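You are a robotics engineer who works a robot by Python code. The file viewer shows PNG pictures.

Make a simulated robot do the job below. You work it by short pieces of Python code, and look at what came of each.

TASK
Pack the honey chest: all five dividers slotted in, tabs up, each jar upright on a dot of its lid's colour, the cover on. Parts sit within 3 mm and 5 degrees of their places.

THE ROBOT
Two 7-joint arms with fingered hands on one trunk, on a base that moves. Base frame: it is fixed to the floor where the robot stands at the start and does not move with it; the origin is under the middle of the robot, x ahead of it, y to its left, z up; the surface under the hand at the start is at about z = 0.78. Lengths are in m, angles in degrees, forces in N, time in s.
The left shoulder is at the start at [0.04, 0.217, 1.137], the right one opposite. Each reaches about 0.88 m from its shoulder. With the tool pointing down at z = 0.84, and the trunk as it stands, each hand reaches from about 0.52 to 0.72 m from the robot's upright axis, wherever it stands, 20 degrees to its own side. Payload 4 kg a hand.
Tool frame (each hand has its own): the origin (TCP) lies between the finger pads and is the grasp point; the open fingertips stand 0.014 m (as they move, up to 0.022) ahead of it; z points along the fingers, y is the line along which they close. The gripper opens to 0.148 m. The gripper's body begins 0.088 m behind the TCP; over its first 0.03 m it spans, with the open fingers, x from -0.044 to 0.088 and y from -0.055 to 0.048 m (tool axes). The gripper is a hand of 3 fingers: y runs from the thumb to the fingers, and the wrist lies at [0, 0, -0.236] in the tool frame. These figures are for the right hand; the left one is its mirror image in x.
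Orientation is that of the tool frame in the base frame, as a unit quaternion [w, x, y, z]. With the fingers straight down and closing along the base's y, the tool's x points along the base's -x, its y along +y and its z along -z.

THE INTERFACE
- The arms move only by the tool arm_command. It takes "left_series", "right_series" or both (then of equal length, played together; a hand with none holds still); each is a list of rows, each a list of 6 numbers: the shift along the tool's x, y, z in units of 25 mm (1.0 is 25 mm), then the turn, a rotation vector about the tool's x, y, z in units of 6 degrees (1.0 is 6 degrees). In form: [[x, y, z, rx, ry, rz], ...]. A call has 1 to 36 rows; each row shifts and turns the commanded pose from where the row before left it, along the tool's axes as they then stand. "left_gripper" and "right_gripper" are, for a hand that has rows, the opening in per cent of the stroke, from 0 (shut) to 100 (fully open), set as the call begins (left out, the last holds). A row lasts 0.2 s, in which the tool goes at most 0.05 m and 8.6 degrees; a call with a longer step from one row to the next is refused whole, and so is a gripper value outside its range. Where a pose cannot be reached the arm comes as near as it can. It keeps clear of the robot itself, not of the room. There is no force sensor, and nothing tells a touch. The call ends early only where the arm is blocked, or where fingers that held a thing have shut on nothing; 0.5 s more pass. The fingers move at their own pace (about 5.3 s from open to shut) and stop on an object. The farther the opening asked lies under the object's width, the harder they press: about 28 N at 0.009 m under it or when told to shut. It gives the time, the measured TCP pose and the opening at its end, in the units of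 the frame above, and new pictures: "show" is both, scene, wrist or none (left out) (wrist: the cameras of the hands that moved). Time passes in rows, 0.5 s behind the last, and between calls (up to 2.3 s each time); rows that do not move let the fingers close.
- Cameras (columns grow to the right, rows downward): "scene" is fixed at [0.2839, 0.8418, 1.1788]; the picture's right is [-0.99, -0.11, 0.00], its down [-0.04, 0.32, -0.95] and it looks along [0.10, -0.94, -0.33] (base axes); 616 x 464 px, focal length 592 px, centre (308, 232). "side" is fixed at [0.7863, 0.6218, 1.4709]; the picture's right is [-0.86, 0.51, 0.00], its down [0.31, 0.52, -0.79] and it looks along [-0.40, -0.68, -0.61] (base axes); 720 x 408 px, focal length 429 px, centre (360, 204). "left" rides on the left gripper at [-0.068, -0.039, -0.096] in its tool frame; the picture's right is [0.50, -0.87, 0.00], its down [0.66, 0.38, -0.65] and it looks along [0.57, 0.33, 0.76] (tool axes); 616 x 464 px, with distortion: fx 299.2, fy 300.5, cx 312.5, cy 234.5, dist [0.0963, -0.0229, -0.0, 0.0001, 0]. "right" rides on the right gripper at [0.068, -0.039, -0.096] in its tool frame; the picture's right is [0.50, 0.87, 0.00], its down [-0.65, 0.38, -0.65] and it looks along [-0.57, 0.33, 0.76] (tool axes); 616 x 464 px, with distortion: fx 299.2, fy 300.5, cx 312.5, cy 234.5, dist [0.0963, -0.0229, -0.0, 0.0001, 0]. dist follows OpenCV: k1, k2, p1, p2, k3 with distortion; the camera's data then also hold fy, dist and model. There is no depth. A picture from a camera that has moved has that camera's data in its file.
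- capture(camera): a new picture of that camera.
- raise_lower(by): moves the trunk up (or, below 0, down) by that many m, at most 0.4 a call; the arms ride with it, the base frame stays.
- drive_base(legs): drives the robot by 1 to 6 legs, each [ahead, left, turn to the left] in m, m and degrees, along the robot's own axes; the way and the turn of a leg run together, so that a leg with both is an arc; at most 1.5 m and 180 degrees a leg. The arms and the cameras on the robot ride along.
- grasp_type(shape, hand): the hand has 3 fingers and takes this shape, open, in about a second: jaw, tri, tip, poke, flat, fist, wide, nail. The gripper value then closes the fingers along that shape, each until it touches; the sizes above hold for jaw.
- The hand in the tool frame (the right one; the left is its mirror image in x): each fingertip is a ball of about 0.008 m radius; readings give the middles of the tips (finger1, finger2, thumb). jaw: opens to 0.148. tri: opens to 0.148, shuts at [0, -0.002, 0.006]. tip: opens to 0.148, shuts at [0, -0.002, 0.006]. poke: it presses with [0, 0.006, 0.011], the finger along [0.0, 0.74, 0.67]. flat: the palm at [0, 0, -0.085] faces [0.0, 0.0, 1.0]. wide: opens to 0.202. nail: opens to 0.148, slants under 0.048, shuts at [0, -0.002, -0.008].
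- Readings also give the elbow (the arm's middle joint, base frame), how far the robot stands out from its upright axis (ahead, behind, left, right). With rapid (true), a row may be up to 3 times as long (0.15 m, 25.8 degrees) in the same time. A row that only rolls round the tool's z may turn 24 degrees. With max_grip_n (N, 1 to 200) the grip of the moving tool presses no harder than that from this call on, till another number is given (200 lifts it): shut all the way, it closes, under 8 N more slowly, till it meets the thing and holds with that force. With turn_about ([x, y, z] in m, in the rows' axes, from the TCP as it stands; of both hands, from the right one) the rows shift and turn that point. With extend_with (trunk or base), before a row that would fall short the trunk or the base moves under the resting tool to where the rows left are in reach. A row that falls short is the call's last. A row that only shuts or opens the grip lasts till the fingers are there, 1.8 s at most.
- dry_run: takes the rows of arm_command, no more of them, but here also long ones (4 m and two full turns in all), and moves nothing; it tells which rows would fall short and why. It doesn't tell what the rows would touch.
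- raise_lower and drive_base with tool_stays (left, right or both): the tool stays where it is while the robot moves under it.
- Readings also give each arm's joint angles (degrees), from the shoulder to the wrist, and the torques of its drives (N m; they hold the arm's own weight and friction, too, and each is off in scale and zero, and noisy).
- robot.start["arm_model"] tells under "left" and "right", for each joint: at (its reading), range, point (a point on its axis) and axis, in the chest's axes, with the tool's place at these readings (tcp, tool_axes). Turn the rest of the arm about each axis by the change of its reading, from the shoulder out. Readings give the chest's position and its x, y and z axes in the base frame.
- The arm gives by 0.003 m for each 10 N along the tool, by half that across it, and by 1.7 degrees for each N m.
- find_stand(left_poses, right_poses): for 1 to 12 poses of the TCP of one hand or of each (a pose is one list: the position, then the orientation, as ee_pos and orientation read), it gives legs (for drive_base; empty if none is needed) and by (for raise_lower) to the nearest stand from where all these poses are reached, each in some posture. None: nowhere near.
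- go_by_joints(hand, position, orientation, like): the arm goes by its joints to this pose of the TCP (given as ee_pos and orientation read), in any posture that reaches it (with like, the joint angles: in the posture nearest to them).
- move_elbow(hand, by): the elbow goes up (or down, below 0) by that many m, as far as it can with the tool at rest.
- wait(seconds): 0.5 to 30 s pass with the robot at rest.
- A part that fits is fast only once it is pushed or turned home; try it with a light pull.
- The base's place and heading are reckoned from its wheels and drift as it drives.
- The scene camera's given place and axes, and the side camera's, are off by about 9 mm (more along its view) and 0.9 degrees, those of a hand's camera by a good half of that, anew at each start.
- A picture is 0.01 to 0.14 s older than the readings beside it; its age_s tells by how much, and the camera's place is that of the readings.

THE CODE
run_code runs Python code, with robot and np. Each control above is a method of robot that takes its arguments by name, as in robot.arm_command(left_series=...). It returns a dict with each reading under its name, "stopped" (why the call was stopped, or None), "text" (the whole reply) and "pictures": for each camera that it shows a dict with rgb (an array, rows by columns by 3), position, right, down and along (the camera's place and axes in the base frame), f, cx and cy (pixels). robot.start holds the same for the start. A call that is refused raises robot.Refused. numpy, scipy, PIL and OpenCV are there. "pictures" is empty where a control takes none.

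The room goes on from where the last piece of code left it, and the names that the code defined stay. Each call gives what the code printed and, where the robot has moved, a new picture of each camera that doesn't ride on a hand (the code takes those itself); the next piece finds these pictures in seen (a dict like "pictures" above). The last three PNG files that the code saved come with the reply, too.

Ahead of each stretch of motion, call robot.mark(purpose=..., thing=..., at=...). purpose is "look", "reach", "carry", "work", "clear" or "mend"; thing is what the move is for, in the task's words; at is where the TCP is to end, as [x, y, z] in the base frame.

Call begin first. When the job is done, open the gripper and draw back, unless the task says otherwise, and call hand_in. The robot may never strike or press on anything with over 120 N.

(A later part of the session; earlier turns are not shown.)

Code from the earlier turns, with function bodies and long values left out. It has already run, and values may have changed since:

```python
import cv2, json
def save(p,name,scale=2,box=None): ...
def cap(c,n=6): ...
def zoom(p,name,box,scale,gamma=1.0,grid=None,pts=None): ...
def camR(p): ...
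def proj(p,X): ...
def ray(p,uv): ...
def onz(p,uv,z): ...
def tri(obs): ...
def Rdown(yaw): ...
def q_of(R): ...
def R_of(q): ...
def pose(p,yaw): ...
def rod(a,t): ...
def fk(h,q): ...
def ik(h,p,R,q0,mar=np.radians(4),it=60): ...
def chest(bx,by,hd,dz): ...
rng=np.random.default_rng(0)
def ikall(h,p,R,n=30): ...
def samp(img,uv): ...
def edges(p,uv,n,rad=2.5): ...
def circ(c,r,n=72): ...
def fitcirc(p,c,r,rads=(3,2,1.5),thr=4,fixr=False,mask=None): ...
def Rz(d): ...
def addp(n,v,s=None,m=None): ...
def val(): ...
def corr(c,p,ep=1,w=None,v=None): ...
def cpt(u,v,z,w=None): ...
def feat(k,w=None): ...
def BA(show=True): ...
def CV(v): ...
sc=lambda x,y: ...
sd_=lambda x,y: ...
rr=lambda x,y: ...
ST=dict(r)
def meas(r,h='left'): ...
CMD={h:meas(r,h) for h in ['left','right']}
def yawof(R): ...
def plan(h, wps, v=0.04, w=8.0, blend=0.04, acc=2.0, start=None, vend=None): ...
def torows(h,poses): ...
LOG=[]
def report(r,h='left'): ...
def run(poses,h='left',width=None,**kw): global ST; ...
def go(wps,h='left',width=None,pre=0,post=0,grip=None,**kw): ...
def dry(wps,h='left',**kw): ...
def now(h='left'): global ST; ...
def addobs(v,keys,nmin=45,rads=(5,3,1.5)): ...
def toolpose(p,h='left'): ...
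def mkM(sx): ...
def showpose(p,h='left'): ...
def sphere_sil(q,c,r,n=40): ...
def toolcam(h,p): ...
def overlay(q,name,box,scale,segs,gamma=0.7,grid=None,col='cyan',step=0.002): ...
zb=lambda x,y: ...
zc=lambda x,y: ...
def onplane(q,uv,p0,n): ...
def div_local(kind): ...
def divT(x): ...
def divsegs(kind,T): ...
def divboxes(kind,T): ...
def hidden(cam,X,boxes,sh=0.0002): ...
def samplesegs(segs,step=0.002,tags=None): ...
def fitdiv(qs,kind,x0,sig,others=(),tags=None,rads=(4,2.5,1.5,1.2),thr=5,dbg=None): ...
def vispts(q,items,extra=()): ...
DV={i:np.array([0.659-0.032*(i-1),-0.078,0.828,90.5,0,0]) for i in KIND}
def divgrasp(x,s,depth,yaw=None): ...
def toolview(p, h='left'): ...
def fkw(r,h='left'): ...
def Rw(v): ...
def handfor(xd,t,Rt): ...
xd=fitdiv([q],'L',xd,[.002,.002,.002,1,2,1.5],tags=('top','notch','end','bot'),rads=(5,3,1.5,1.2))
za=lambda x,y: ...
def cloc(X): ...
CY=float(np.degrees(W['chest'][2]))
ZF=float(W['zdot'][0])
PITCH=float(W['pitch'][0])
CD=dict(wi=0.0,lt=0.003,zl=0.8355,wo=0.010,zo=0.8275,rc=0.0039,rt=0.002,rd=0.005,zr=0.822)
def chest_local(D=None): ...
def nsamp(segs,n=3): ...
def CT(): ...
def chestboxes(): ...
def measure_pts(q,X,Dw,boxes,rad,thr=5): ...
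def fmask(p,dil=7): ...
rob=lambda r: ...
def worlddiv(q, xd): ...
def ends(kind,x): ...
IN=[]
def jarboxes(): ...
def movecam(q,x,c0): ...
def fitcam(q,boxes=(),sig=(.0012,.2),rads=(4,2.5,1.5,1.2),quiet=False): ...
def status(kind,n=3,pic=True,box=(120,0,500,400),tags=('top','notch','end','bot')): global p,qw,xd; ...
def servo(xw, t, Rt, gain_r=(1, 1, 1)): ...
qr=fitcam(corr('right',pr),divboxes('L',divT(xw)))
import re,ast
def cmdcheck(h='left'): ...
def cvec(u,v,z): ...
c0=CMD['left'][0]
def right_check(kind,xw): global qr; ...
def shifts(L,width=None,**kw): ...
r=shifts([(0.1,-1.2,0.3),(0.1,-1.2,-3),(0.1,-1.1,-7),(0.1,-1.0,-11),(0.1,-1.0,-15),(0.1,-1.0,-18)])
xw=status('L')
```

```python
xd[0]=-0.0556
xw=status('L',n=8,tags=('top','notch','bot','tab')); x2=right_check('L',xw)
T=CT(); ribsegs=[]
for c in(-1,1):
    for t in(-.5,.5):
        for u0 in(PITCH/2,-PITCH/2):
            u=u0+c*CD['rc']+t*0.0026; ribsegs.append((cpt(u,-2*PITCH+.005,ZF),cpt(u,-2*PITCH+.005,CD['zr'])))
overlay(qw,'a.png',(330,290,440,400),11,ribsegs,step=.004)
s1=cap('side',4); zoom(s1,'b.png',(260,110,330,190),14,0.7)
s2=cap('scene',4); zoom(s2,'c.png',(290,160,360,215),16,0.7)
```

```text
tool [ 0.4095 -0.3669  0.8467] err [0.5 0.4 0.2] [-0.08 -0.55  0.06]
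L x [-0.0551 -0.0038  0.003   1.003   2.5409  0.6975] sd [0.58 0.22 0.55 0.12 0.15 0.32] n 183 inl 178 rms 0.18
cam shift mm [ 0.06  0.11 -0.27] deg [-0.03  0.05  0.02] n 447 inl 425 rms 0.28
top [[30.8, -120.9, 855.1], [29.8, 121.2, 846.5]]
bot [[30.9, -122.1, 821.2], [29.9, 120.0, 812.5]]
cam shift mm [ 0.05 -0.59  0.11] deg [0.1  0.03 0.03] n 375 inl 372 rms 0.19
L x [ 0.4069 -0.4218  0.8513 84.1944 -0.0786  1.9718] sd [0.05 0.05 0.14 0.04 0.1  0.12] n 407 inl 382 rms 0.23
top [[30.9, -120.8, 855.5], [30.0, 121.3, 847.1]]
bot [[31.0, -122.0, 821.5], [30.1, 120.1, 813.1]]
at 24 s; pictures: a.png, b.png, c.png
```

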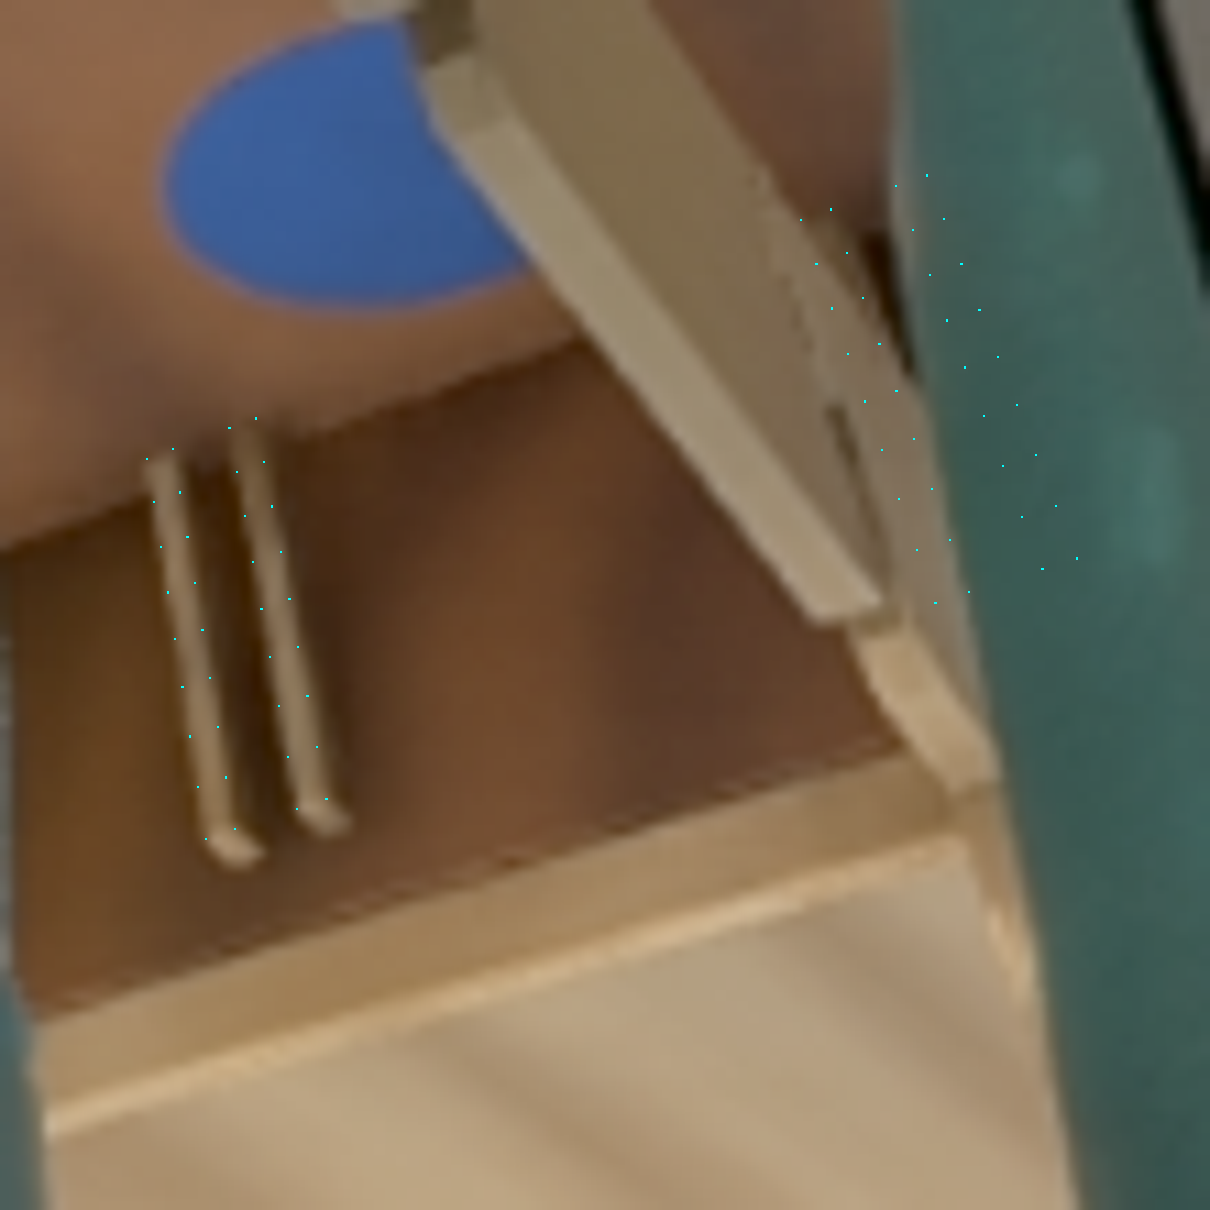

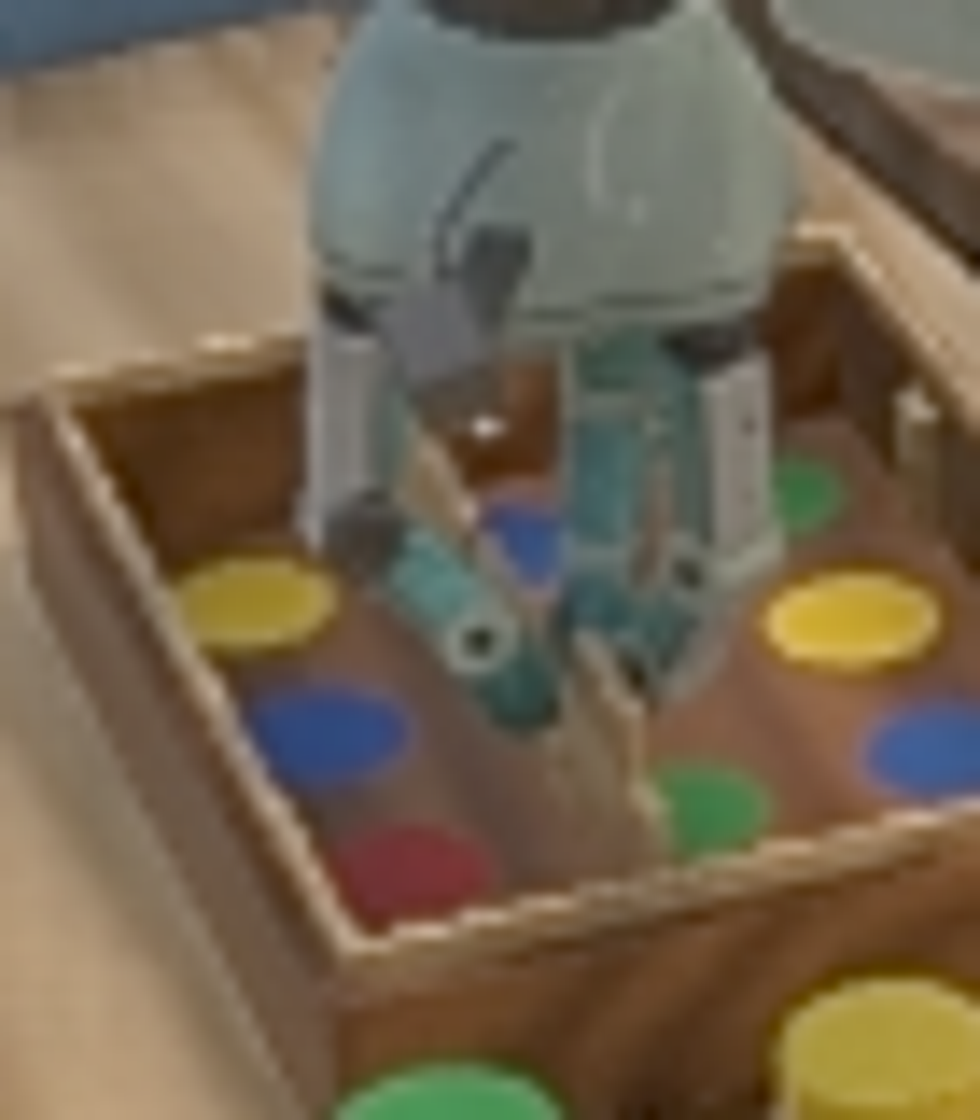

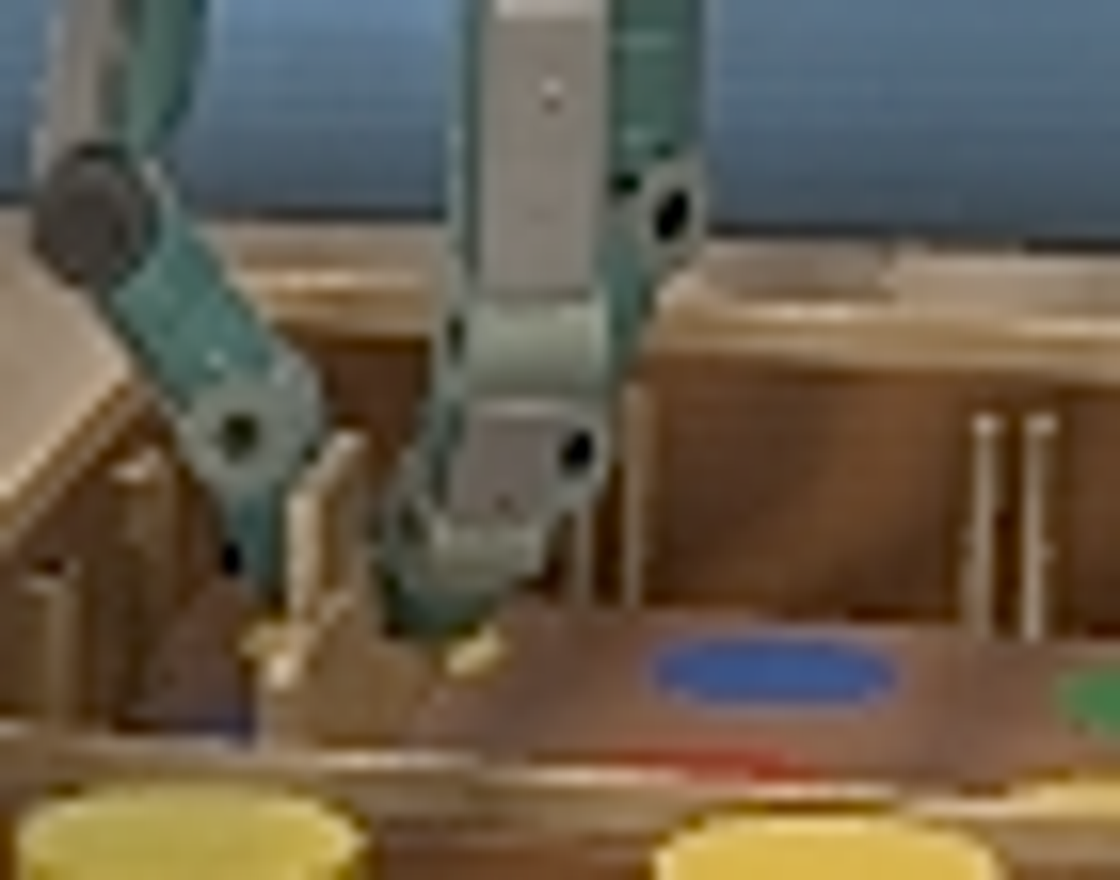

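```python
r=shifts([(-0.5,0.8,0),(-0.6,0.9,-1.5),(-0.6,0.9,-4)])
xw=status('L',tags=('top','notch','bot','tab')); x2=right_check('L',xw)
```

```text
t 25.0 pos [ 0.4087 -0.3662  0.8427] err mm [0.2 0.1 0.2] deg [-0.27 -0.63  0.08] w 0.0018 stop None
   q [85.7, 9.7, -96.2, 102.4, -129.0, 99.3, 56.6] tq [17.48, -1.01, 5.85, -0.7, -0.43, -0.37, 0.1] trunk 1.1415
tool [ 0.4086 -0.3654  0.8424] err [ 0.1  1.  -0.1] [-0.17 -0.51  0.  ]
L x [-0.0554 -0.0037  0.0037  1.1085  2.4168  1.8475] sd [0.59 0.22 0.55 0.12 0.14 0.32] n 185 inl 181 rms 0.18
cam shift mm [ 0.92 -1.04 -0.02] deg [0.01 0.   0.03] n 442 inl 408 rms 0.30
top [[30.6, -120.7, 854.4], [29.5, 121.1, 840.7]]
bot [[30.7, -122.6, 820.5], [29.7, 119.2, 806.7]]
cam shift mm [ 0.05 -0.51  0.06] deg [0.11 0.04 0.02] n 380 inl 378 rms 0.19
L x [ 0.4068 -0.4212  0.8485 84.2252 -0.1492  3.2988] sd [0.05 0.05 0.14 0.04 0.1  0.13] n 392 inl 377 rms 0.22
top [[30.9, -120.1, 855.5], [29.8, 121.7, 841.6]]
bot [[31.0, -122.1, 821.5], [29.9, 119.8, 807.6]]
at 25 s; pictures: scene, side, a.png
```

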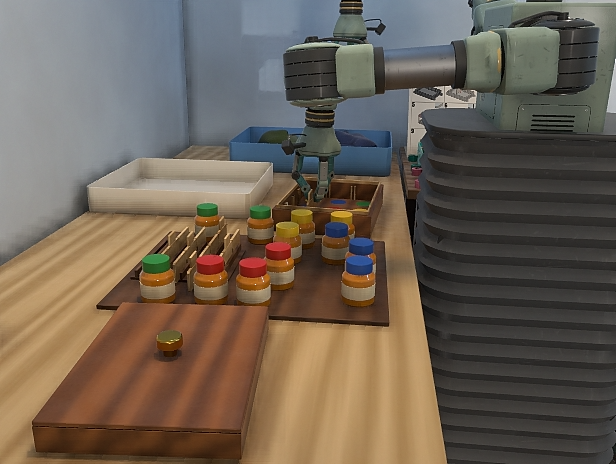

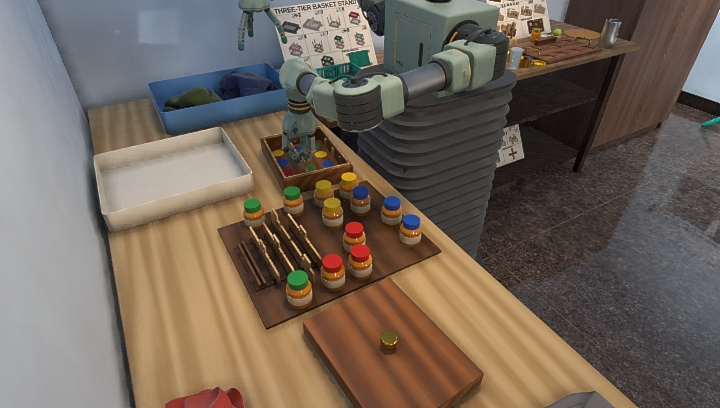

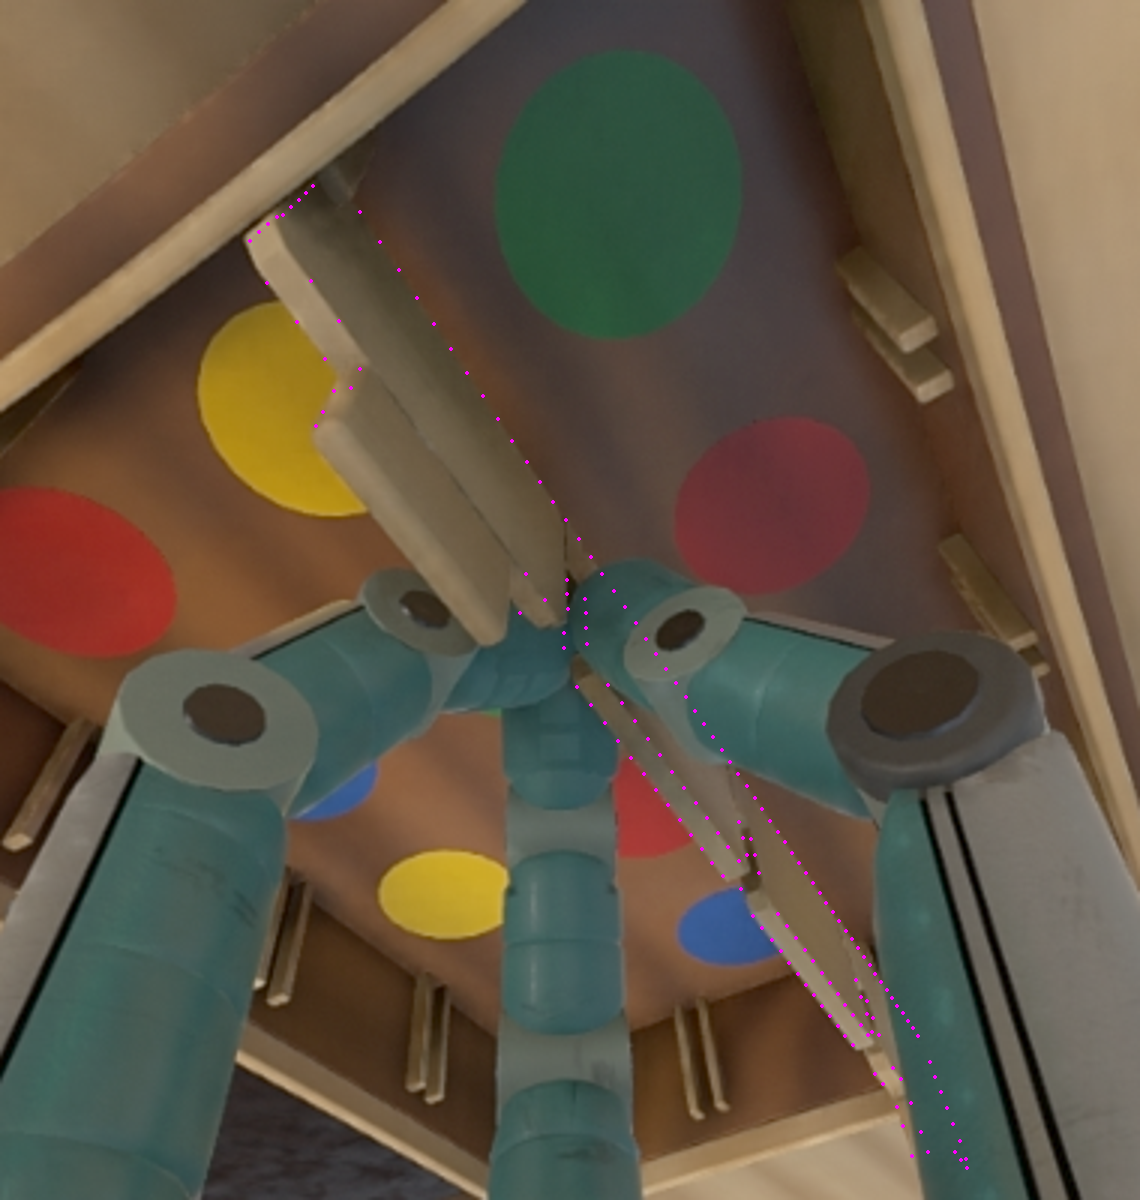

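```python
r=shifts([(-0.5,0.2,0.3),(-1.0,0.4,0.6),(-1.4,0.5,0.8)])
xw=status('L',tags=('top','notch','bot','tab')); x2=right_check('L',xw)
```

```text
t 25.8 pos [ 0.4078 -0.3659  0.8436] err mm [ 0.6 -0.2  0.3] deg [-0.19 -0.72 -0.08] w 0.0018 stop None
   q [85.7, 9.8, -96.2, 102.9, -129.2, 99.4, 56.9] tq [17.93, -0.62, 5.56, 0.23, 0.32, 0.53, 0.04] trunk 1.1403
tool [ 0.4081 -0.3643  0.8427] err [ 0.9  1.4 -0.6] [-0.17 -0.67  0.1 ]
L x [-0.0538 -0.0041  0.0018  0.9613  1.4062 -1.2911] sd [0.3  0.17 0.41 0.13 0.15 0.34] n 187 inl 167 rms 0.26
cam shift mm [ 0.55 -1.85 -0.39] deg [ 0.02  0.05 -0.08] n 443 inl 413 rms 0.30
top [[30.1, -119.3, 845.7], [29.2, 123.0, 845.4]]
bot [[30.9, -119.3, 811.8], [30.0, 122.9, 811.4]]
cam shift mm [-0.94  0.59 -0.39] deg [0.03 0.18 0.1 ] n 381 inl 379 rms 0.19
L x [ 0.4058 -0.4211  0.8447 84.0116 -1.59   -0.5367] sd [0.05 0.08 0.14 0.04 0.1  0.14] n 380 inl 362 rms 0.22
top [[29.4, -120.3, 843.6], [29.3, 121.9, 845.9]]
bot [[30.4, -120.0, 809.6], [30.2, 122.2, 811.9]]
at 26 s; pictures: scene, side, a.png
```

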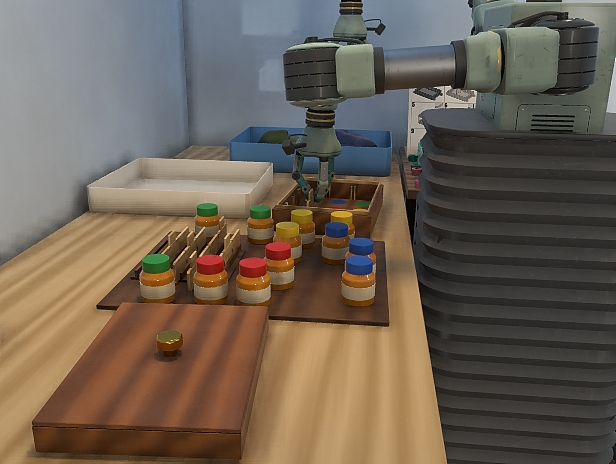

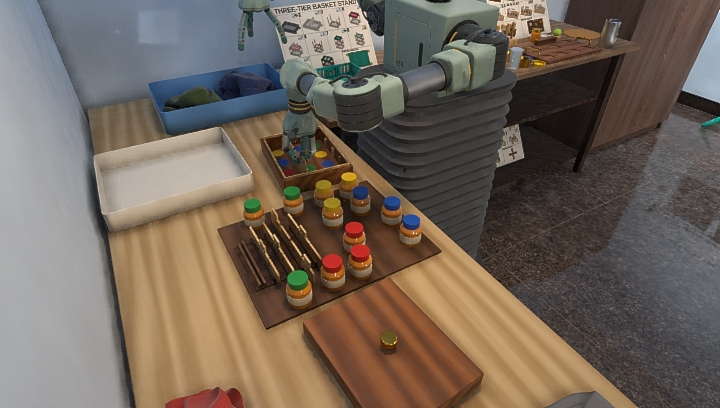

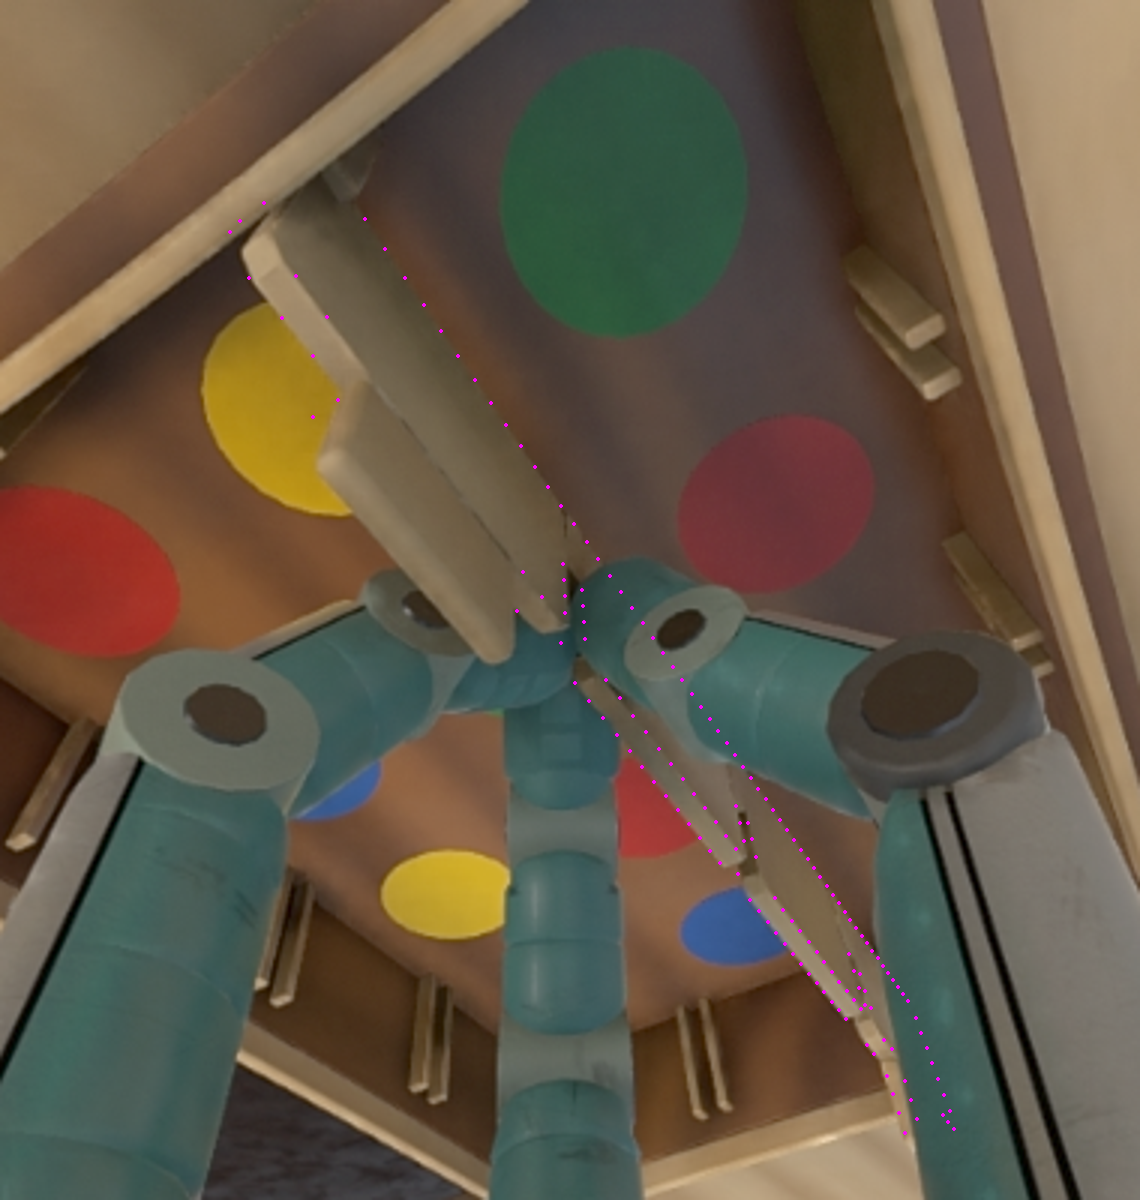

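```python
robot.mark(purpose='work',thing='first long divider',at=(CMD['left'][0]+cvec(1.8,-1.2,-24)).tolist())
r=shifts([(1.0,-0.7,-2),(1.8,-1.2,-7),(1.8,-1.2,-12),(1.8,-1.2,-17),(1.8,-1.2,-21),(1.8,-1.2,-24)])
xd=np.array([-0.0556,-0.0036,0.0008,0.8,2.3,-1.5])
xw=status('L',tags=('top','notch','bot','tab')); x2=right_check('L',xw)
```

```text
t 27.4 pos [ 0.4088 -0.367   0.8211] err mm [-0.   0.1  1.8] deg [-0.11 -0.64  0.24] w 0.0022 stop None
   q [83.5, 9.3, -97.5, 101.4, -130.8, 97.7, 57.3] tq [14.96, -2.82, 4.66, 0.14, -0.06, -0.38, 0.03] trunk 1.1403
tool [ 0.4091 -0.3665  0.8217] err [0.3 0.5 2.4] [-0.14 -0.55  0.31]
L x [-0.0556 -0.0035  0.0015  0.7023  2.784  -0.5008] sd [0.23 0.15 0.37 0.11 0.13 0.3 ] n 208 inl 204 rms 0.18
cam shift mm [-0.05 -0.74 -1.55] deg [ 0.05 -0.04 -0.14] n 455 inl 409 rms 0.32
top [[29.9, -122.1, 824.8], [29.6, 120.2, 821.4]]
bot [[29.9, -122.5, 790.8], [29.5, 119.7, 787.4]]
cam shift mm [-0.18 -0.06 -0.12] deg [ 0.1   0.05 -0.02] n 379 inl 375 rms 0.19
L x [ 0.4063 -0.4223  0.824  83.9922  0.1259  0.6244] sd [0.05 0.1  0.14 0.05 0.09 0.18] n 374 inl 355 rms 0.22
top [[30.1, -121.5, 825.3], [30.0, 120.8, 822.6]]
bot [[30.0, -121.9, 791.3], [29.9, 120.4, 788.6]]
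at 27 s; pictures: scene, side, a.png
```

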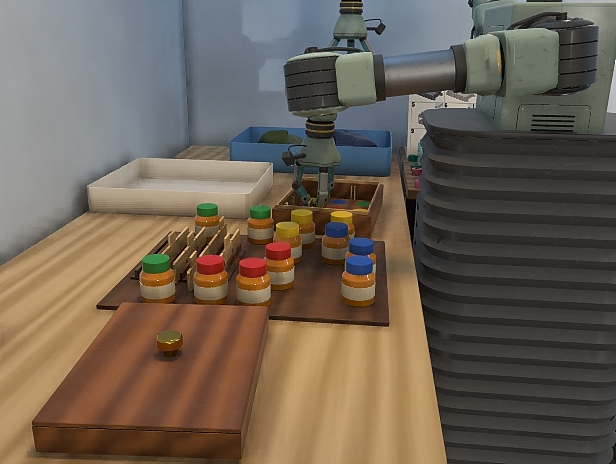

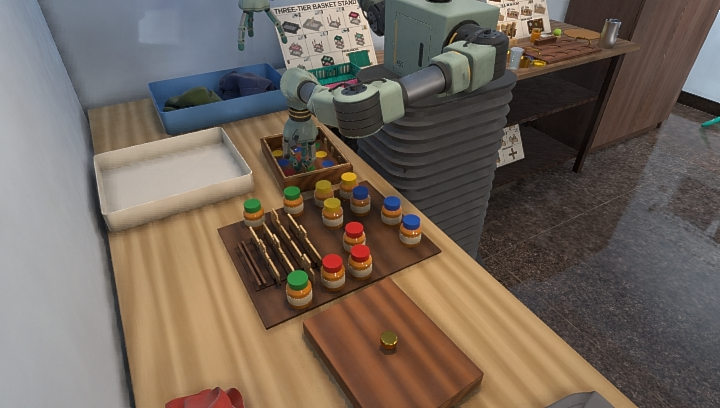

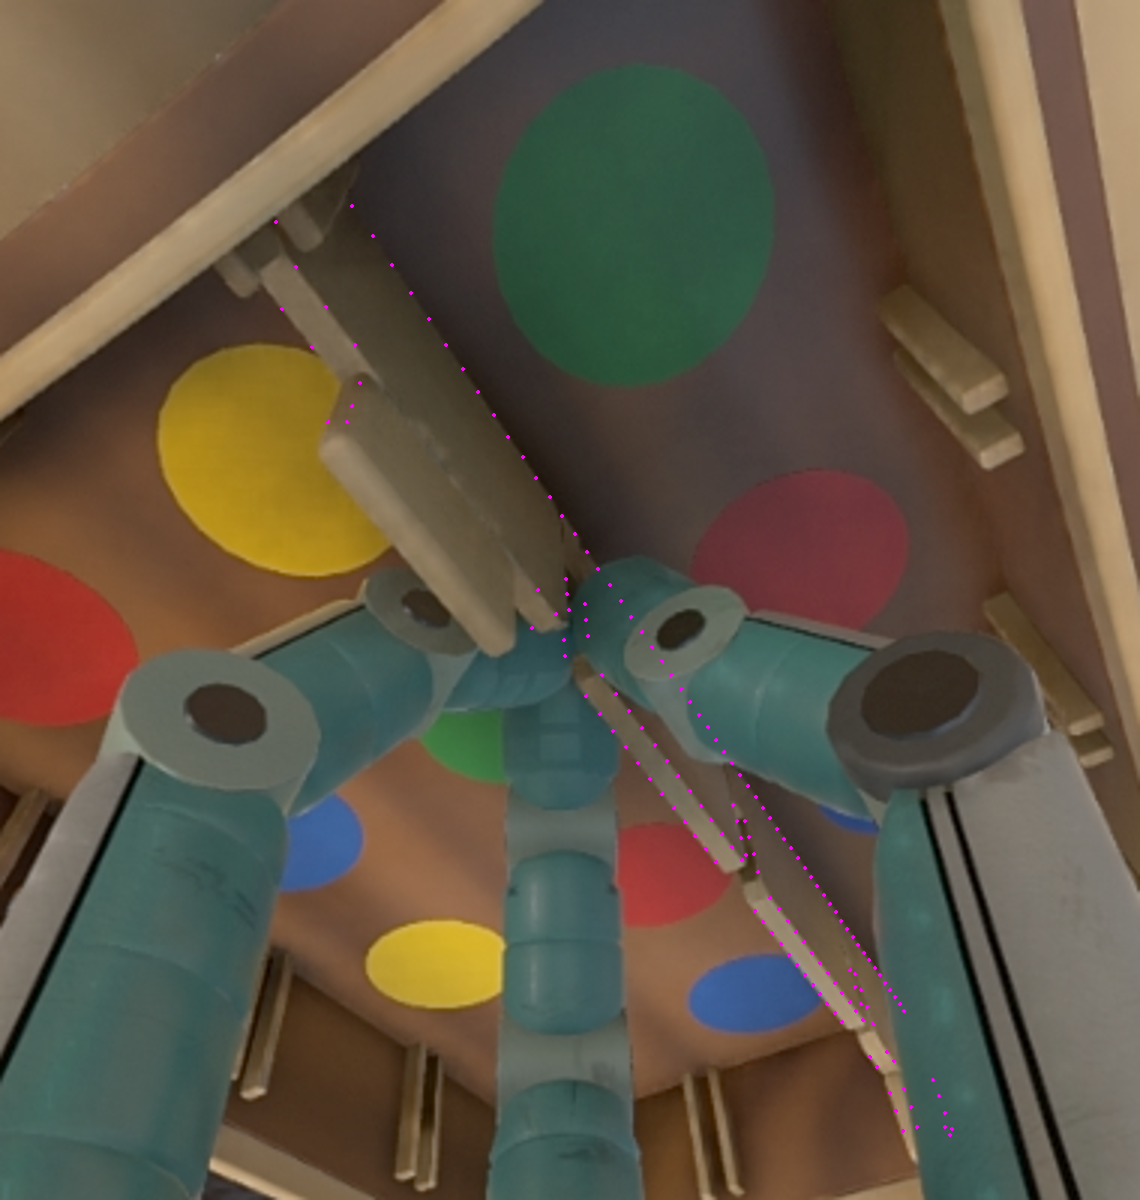

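```python
c0,R0=CMD['left']
robot.mark(purpose='clear',thing='first long divider',at=(c0+[0,0,0.06]).tolist())
r=run([(c0+[0,0,0.001],R0),(c0+[0,0,0.002],R0)],width=0.019)
DV[4][3]=90.35
g,Rg=divgrasp(DV[4],0.0555,0.008); g=g+Rg[:,1]*0.0005
robot.mark(purpose='reach',thing='second long divider',at=g.tolist())
r=go([(c0+[0,0,0.075],R0,0.02),(g+[0,0,0.075],Rg,0.04),(g+[0,0,0.026],Rg,0.018)],blend=[0.035,0.025])
p=cap('left',3); showpose(p); q=toolview(p)
def nbs(xd,ks):
    return sum([divboxes(k,divT(np.array(xd)+[0,dy,0,0,0,0])) for k,dy in ks],[])
xd=np.array([-0.0555,-0.0038,-0.024,0,0,0])
xd=fitdiv([q],'L',xd,[.002,.002,.0007,.5,.5,.2],nbs(xd,[('S',-.032)]),tags=('top','notch','end'),rads=(4,3,1.5,1.2))
zoom(q,'a.png',(60,0,500,400),2.8,0.7,None,vispts(q,[('L',xd)],nbs(xd,[('S',-.032)])))
pr=cap('right',4); x1=np.r_[cpt(PITCH/2,0,0.8226),CY+90,0,0]; qr=fitcam(corr('right',pr),divboxes('L',divT(x1)))
x1=fitdiv([qr],'L',x1,[.0004,.001,.002,.1,1,1],chestboxes(),tags=('top','notch','end'),rads=(1.5,1.2)); ends('L',x1)
zoom(qr,'b.png',(400,130,580,300),6,0.7)
```

```text
t 28.3 pos [ 0.4097 -0.3676  0.8194] err mm [ 0.9 -0.5 -1.9] deg [-0.26 -0.47  0.16] w 0.0157 stop None
   q [83.4, 9.4, -97.6, 101.4, -130.8, 97.6, 57.2] tq [18.15, -0.42, 5.56, -0.1, -0.3, -0.01, 0.03] trunk 1.1415
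t 32.8 pos [ 0.559  -0.0212  0.8524] err mm [0.1 1.1 0.5] deg [-0.4  -0.57 -0.03] w 0.0195 stop None
   q [90.6, 42.1, -101.0, 76.5, -115.5, 94.5, 6.3] tq [18.16, -1.3, 5.4, -1.28, -0.34, -0.06, -0.03] trunk 1.1412
tool [ 0.5593 -0.0198  0.8511] err [ 0.4  2.5 -0.9] [-0.37 -0.43  0.01]
L x [-0.0569 -0.0037 -0.0251  0.0869  0.3478 -0.1993] sd [0.06 0.1  0.33 0.05 0.39 0.14] n 177 inl 168 rms 0.23
cam shift mm [ 0.25 -0.35  0.19] deg [0.01 0.03 0.08] n 413 inl 408 rms 0.21
L x [ 0.407  -0.4232  0.8191 84.0317  0.0734 -0.5075] sd [0.24 0.83 1.   0.08 0.74 0.57] n 155 inl 135 rms 0.31
top [[30.9, -122.3, 818.0], [30.6, 119.9, 820.2]]
bot [[30.8, -122.0, 784.0], [30.6, 120.2, 786.2]]
at 33 s; pictures: scene, side, a.png, b.png
```

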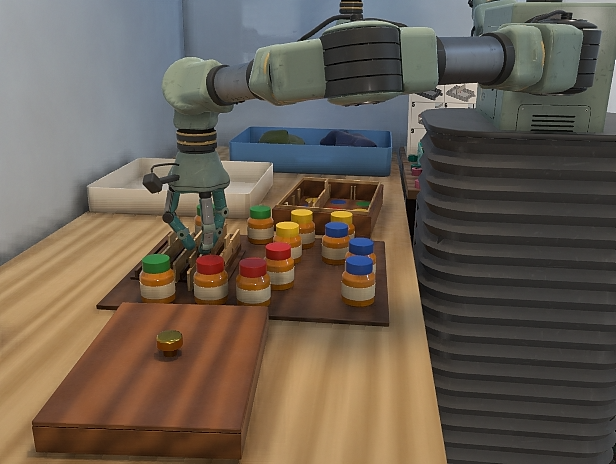

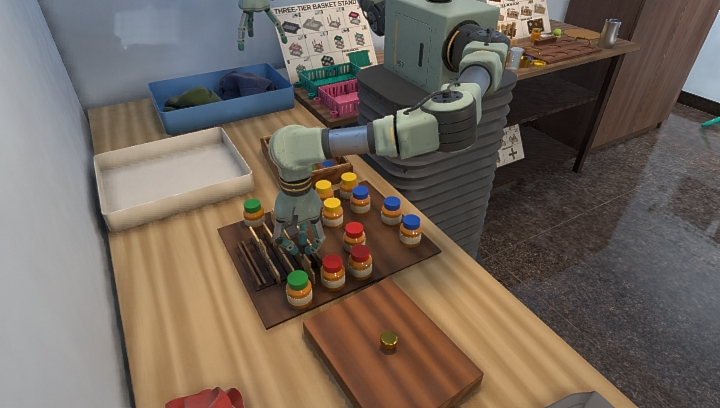

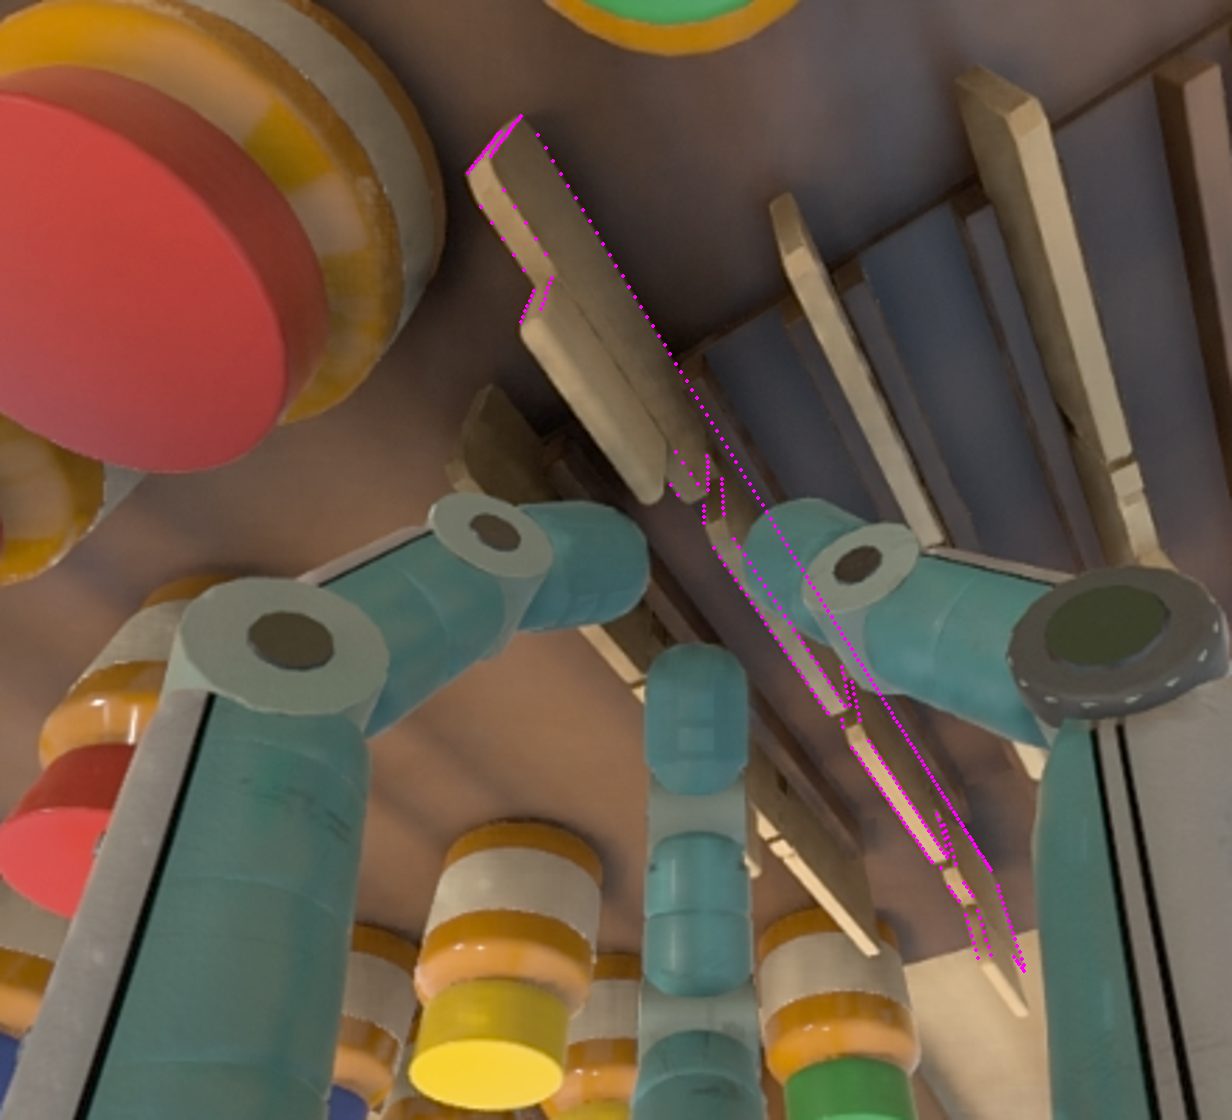

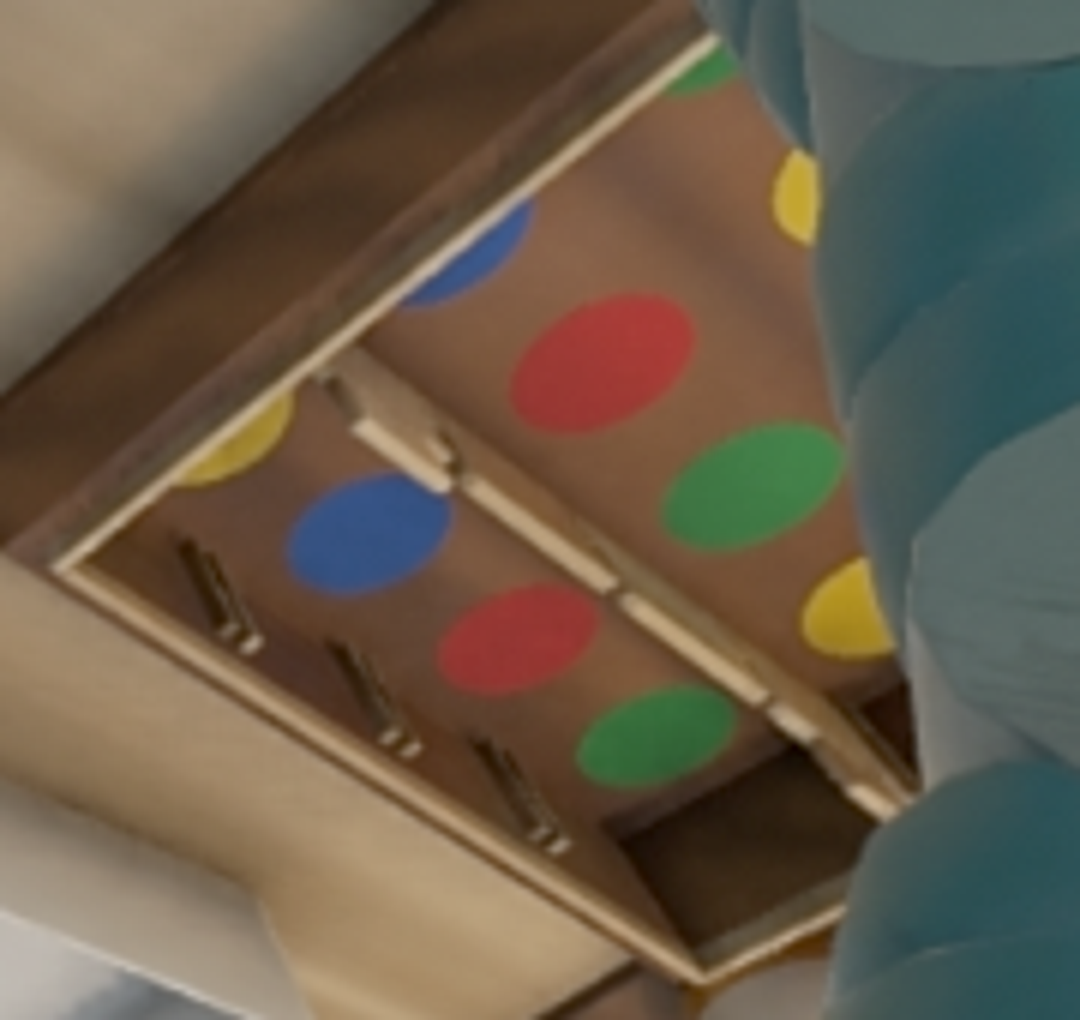

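```python
IN=[('L',np.r_[cpt(PITCH/2,0,0.8226),CY+90,0,0])]
c0,R0=CMD['left']; g=c0+[0.0002,-0.0055,-0.0265]
r=go([(g+[0,0,0.016],R0,0.01),(g,R0,0.01)],blend=0.005)
p=cap('left',2); q=toolview(p); xd=np.array([-0.0512,-0.0035,0.0015,0,0.3,0])
xd=fitdiv([q],'L',xd,[.002,.002,.0007,.5,.5,.2],nbs(xd,[('S',-.032)]),tags=('top','notch','end'),rads=(4,3,1.5,1.2))
dy=xd[1]+0.0030; assert abs(dy)<0.0022
g=g+R0[:,1]*dy
r=run([(g,R0)]*5,width=0,max_grip_n=20)
robot.mark(purpose='carry',thing='second long divider',at=cpt(-PITCH/2-0.003,0.051,0.821).tolist())
r=go([(g+[0,0,0.045],R0,0.015),(g+[-0.004,-0.008,0.088],R0,0.025)],blend=0.015)
p=cap('left',3); showpose(p)
q=toolview(p); xd=fitdiv([q],'L',xd+[0,-dy,-.0005,0,1,-1],[.002,.002,.002,1,2,1.5],tags=('top','notch','end','bot'),rads=(5,3,1.5,1.2))
zoom(q,'a.png',(120,0,460,440),2.5,0.7,None,vispts(q,[('L',xd)]))
```

```text
t 34.2 pos [ 0.5579 -0.0295  0.8245] err mm [-1.2 -1.7 -0.9] deg [-0.4  -0.57 -0.03] w 0.0195 stop None
   q [87.4, 41.0, -100.6, 76.0, -116.2, 91.6, 8.4] tq [19.02, -0.47, 5.13, -1.4, -0.35, -0.03, 0.05] trunk 1.1412
L x [-0.0499 -0.0039  0.0011  0.232   0.5178 -0.0209] sd [0.13 0.1  0.27 0.05 0.38 0.13] n 160 inl 157 rms 0.16
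t 36.2 pos [ 0.5582 -0.0294  0.8242] err mm [-1.8 -1.6 -1.2] deg [-0.4  -0.57 -0.03] w 0.006 stop None
   q [87.4, 41.0, -100.6, 76.0, -116.3, 91.5, 8.5] tq [18.76, 0.42, 5.04, -1.04, 0.01, 0.26, -0.04] trunk 1.1412
t 38.2 pos [ 0.5521 -0.0352  0.9126] err mm [-3.9  0.6 -0.8] deg [-0.4  -0.57 -0.03] w 0.0057 stop None
   q [97.3, 42.0, -101.3, 80.0, -114.9, 101.0, 6.4] tq [20.01, -2.11, 5.53, -1.42, -0.31, 0.12, 0.05] trunk 1.1412
tool [ 0.5518 -0.0341  0.9115] err [-4.2  1.7 -1.9] [-0.21 -0.55 -0.  ]
L x [-0.0487 -0.0045 -0.0005  1.8353 -0.0813 -1.2249] sd [0.07 0.12 0.32 0.09 0.2  0.22] n 110 inl 72 rms 0.51
at 38 s; pictures: scene, side, a.png
```

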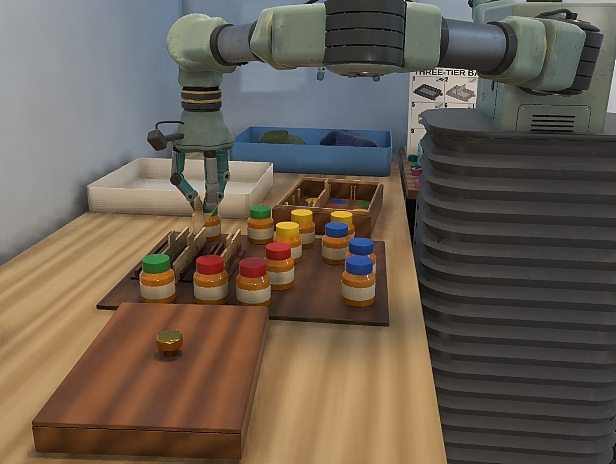

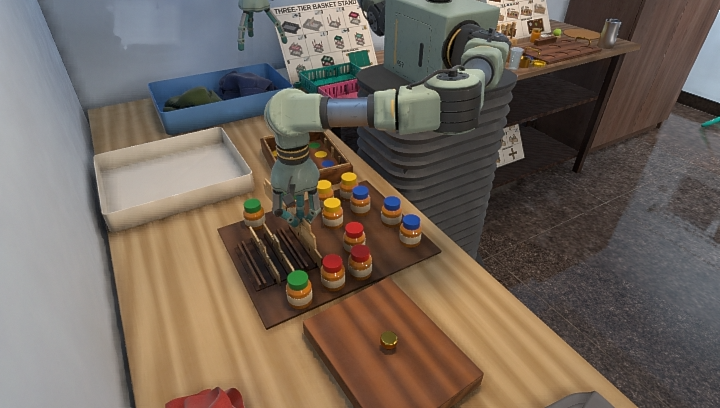

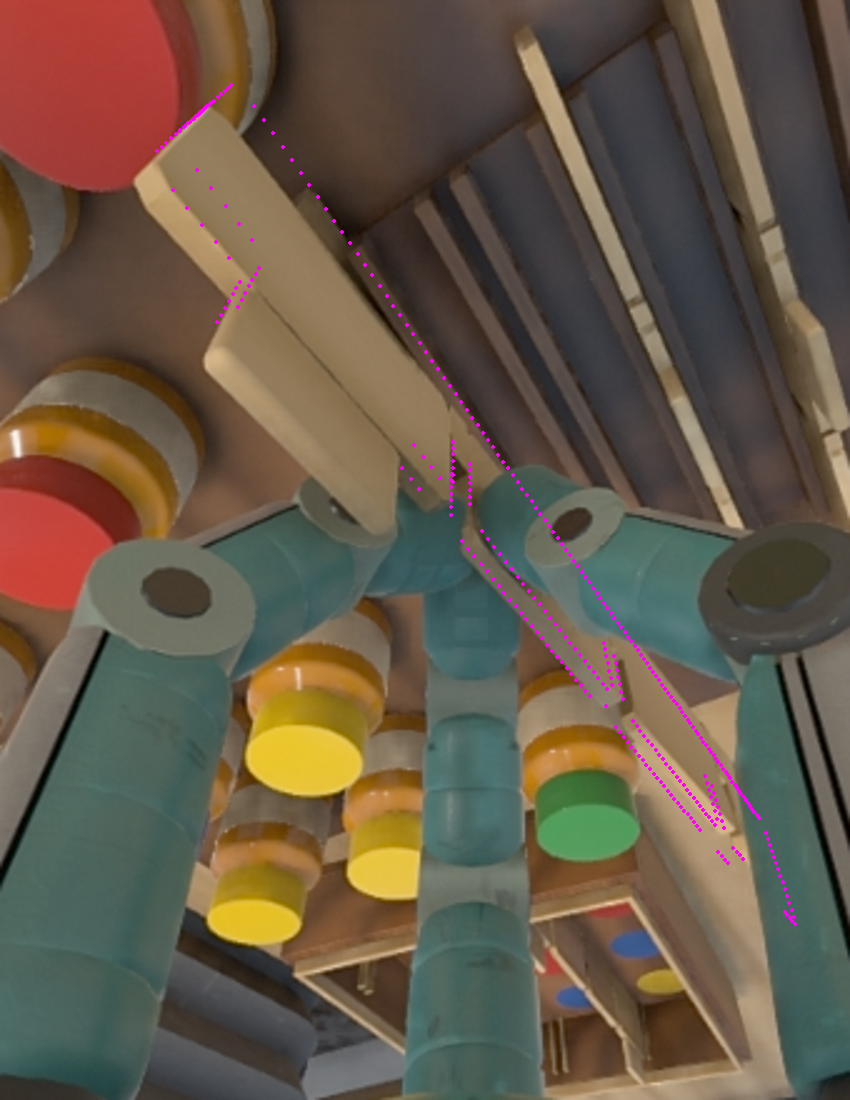

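```python
import io,contextlib
def searchdiv(q,kind,s0,z0,tags=('top','notch','end','bot'),n=4000,rngs=(7,7,5)):
    if 'fm' not in q: q['fm']=fmask(q)
    a=cv2.GaussianBlur(q['rgb'].astype(np.float32),(0,0),1.5); gx=cv2.Sobel(a,cv2.CV_32F,1,0)/8; gy=cv2.Sobel(a,cv2.CV_32F,0,1)/8
    Pl,Dl,G=samplesegs(div_local(kind)[0],0.003,tags=tags); T=divT([-s0,-.003,z0,0,0,0]); v=~hidden(q['position'],T[0]+Pl@T[1].T,divboxes(kind,T)); Pl,Dl=Pl[v],Dl[v]
    def mk(y):
        R=divT([0,0,0,y[0],y[1],y[2]])[1]; return np.r_[np.array([y[3]*1e-3,-.0028+y[4]*1e-3,-.006+y[5]*1e-3])+R@[-s0,0,z0+.006],y[:3]]
    def score(y):
        T=divT(mk(y)); X=T[0]+Pl@T[1].T; uv=proj(q,X); t=proj(q,X+1e-4*Dl@T[1].T)-uv; ln=np.linalg.norm(t,axis=1); t/=ln[:,None]
        ui=np.clip(uv.round().astype(int),0,[615,463]); ok=(uv[:,1]>1)&~q['fm'][ui[:,1],ui[:,0]]
        g=np.linalg.norm(gx[ui[:,1],ui[:,0]]*t[:,1:2]-gy[ui[:,1],ui[:,0]]*t[:,:1],axis=1)
        return (np.minimum(g,8)*ok*np.sqrt(ln)).sum()
    sc=np.array(list(rngs)+[1.5,.7,1.5]); Y=rng.uniform(-1,1,(n,6))*sc; S=np.array([score(y) for y in Y])
    for k in(.25,.1):
        top=Y[np.argsort(-S)[:20]]; Y2=np.repeat(top,40,0)+rng.normal(size=(800,6))*sc*k; Y=np.r_[top,Y2]; S=np.array([score(y) for y in Y])
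    return fitdiv([q],kind,mk(Y[S.argmax()]),[.002,.002,.002,1,2,1.5],tags=tags,rads=(3,2,1.5,1.2))
xd=searchdiv(q,'L',0.050,0.0015)
zoom(q,'a.png',(120,0,460,440),2.5,0.7,None,vispts(q,[('L',xd)])); print(r['left_fingertips'])
ps=cap('scene',3); qs_=corr('scene',ps); xw=worlddiv(corr('left',p),xd); print(xw)
p3=cap('side',3); q3=corr('side',p3); zoom(q3,'b.png',(240,150,350,280),8,0.7,None,vispts(q3,[('L',xw)])[::3])
```

```text
L x [-0.049  -0.0067  0.0022  3.9304  1.7076 -2.1177] sd [0.05 0.08 0.2  0.06 0.11 0.14] n 214 inl 197 rms 0.29
[[-0.0043, 0.005, 0.0032], [0.0066, 0.0031, 0.0046], [0.0, -0.01, 0.0051]]
[ 0.5588 -0.0831  0.9139 94.2951  1.1703 -1.8686]
at 38 s; pictures: a.png, b.png
```

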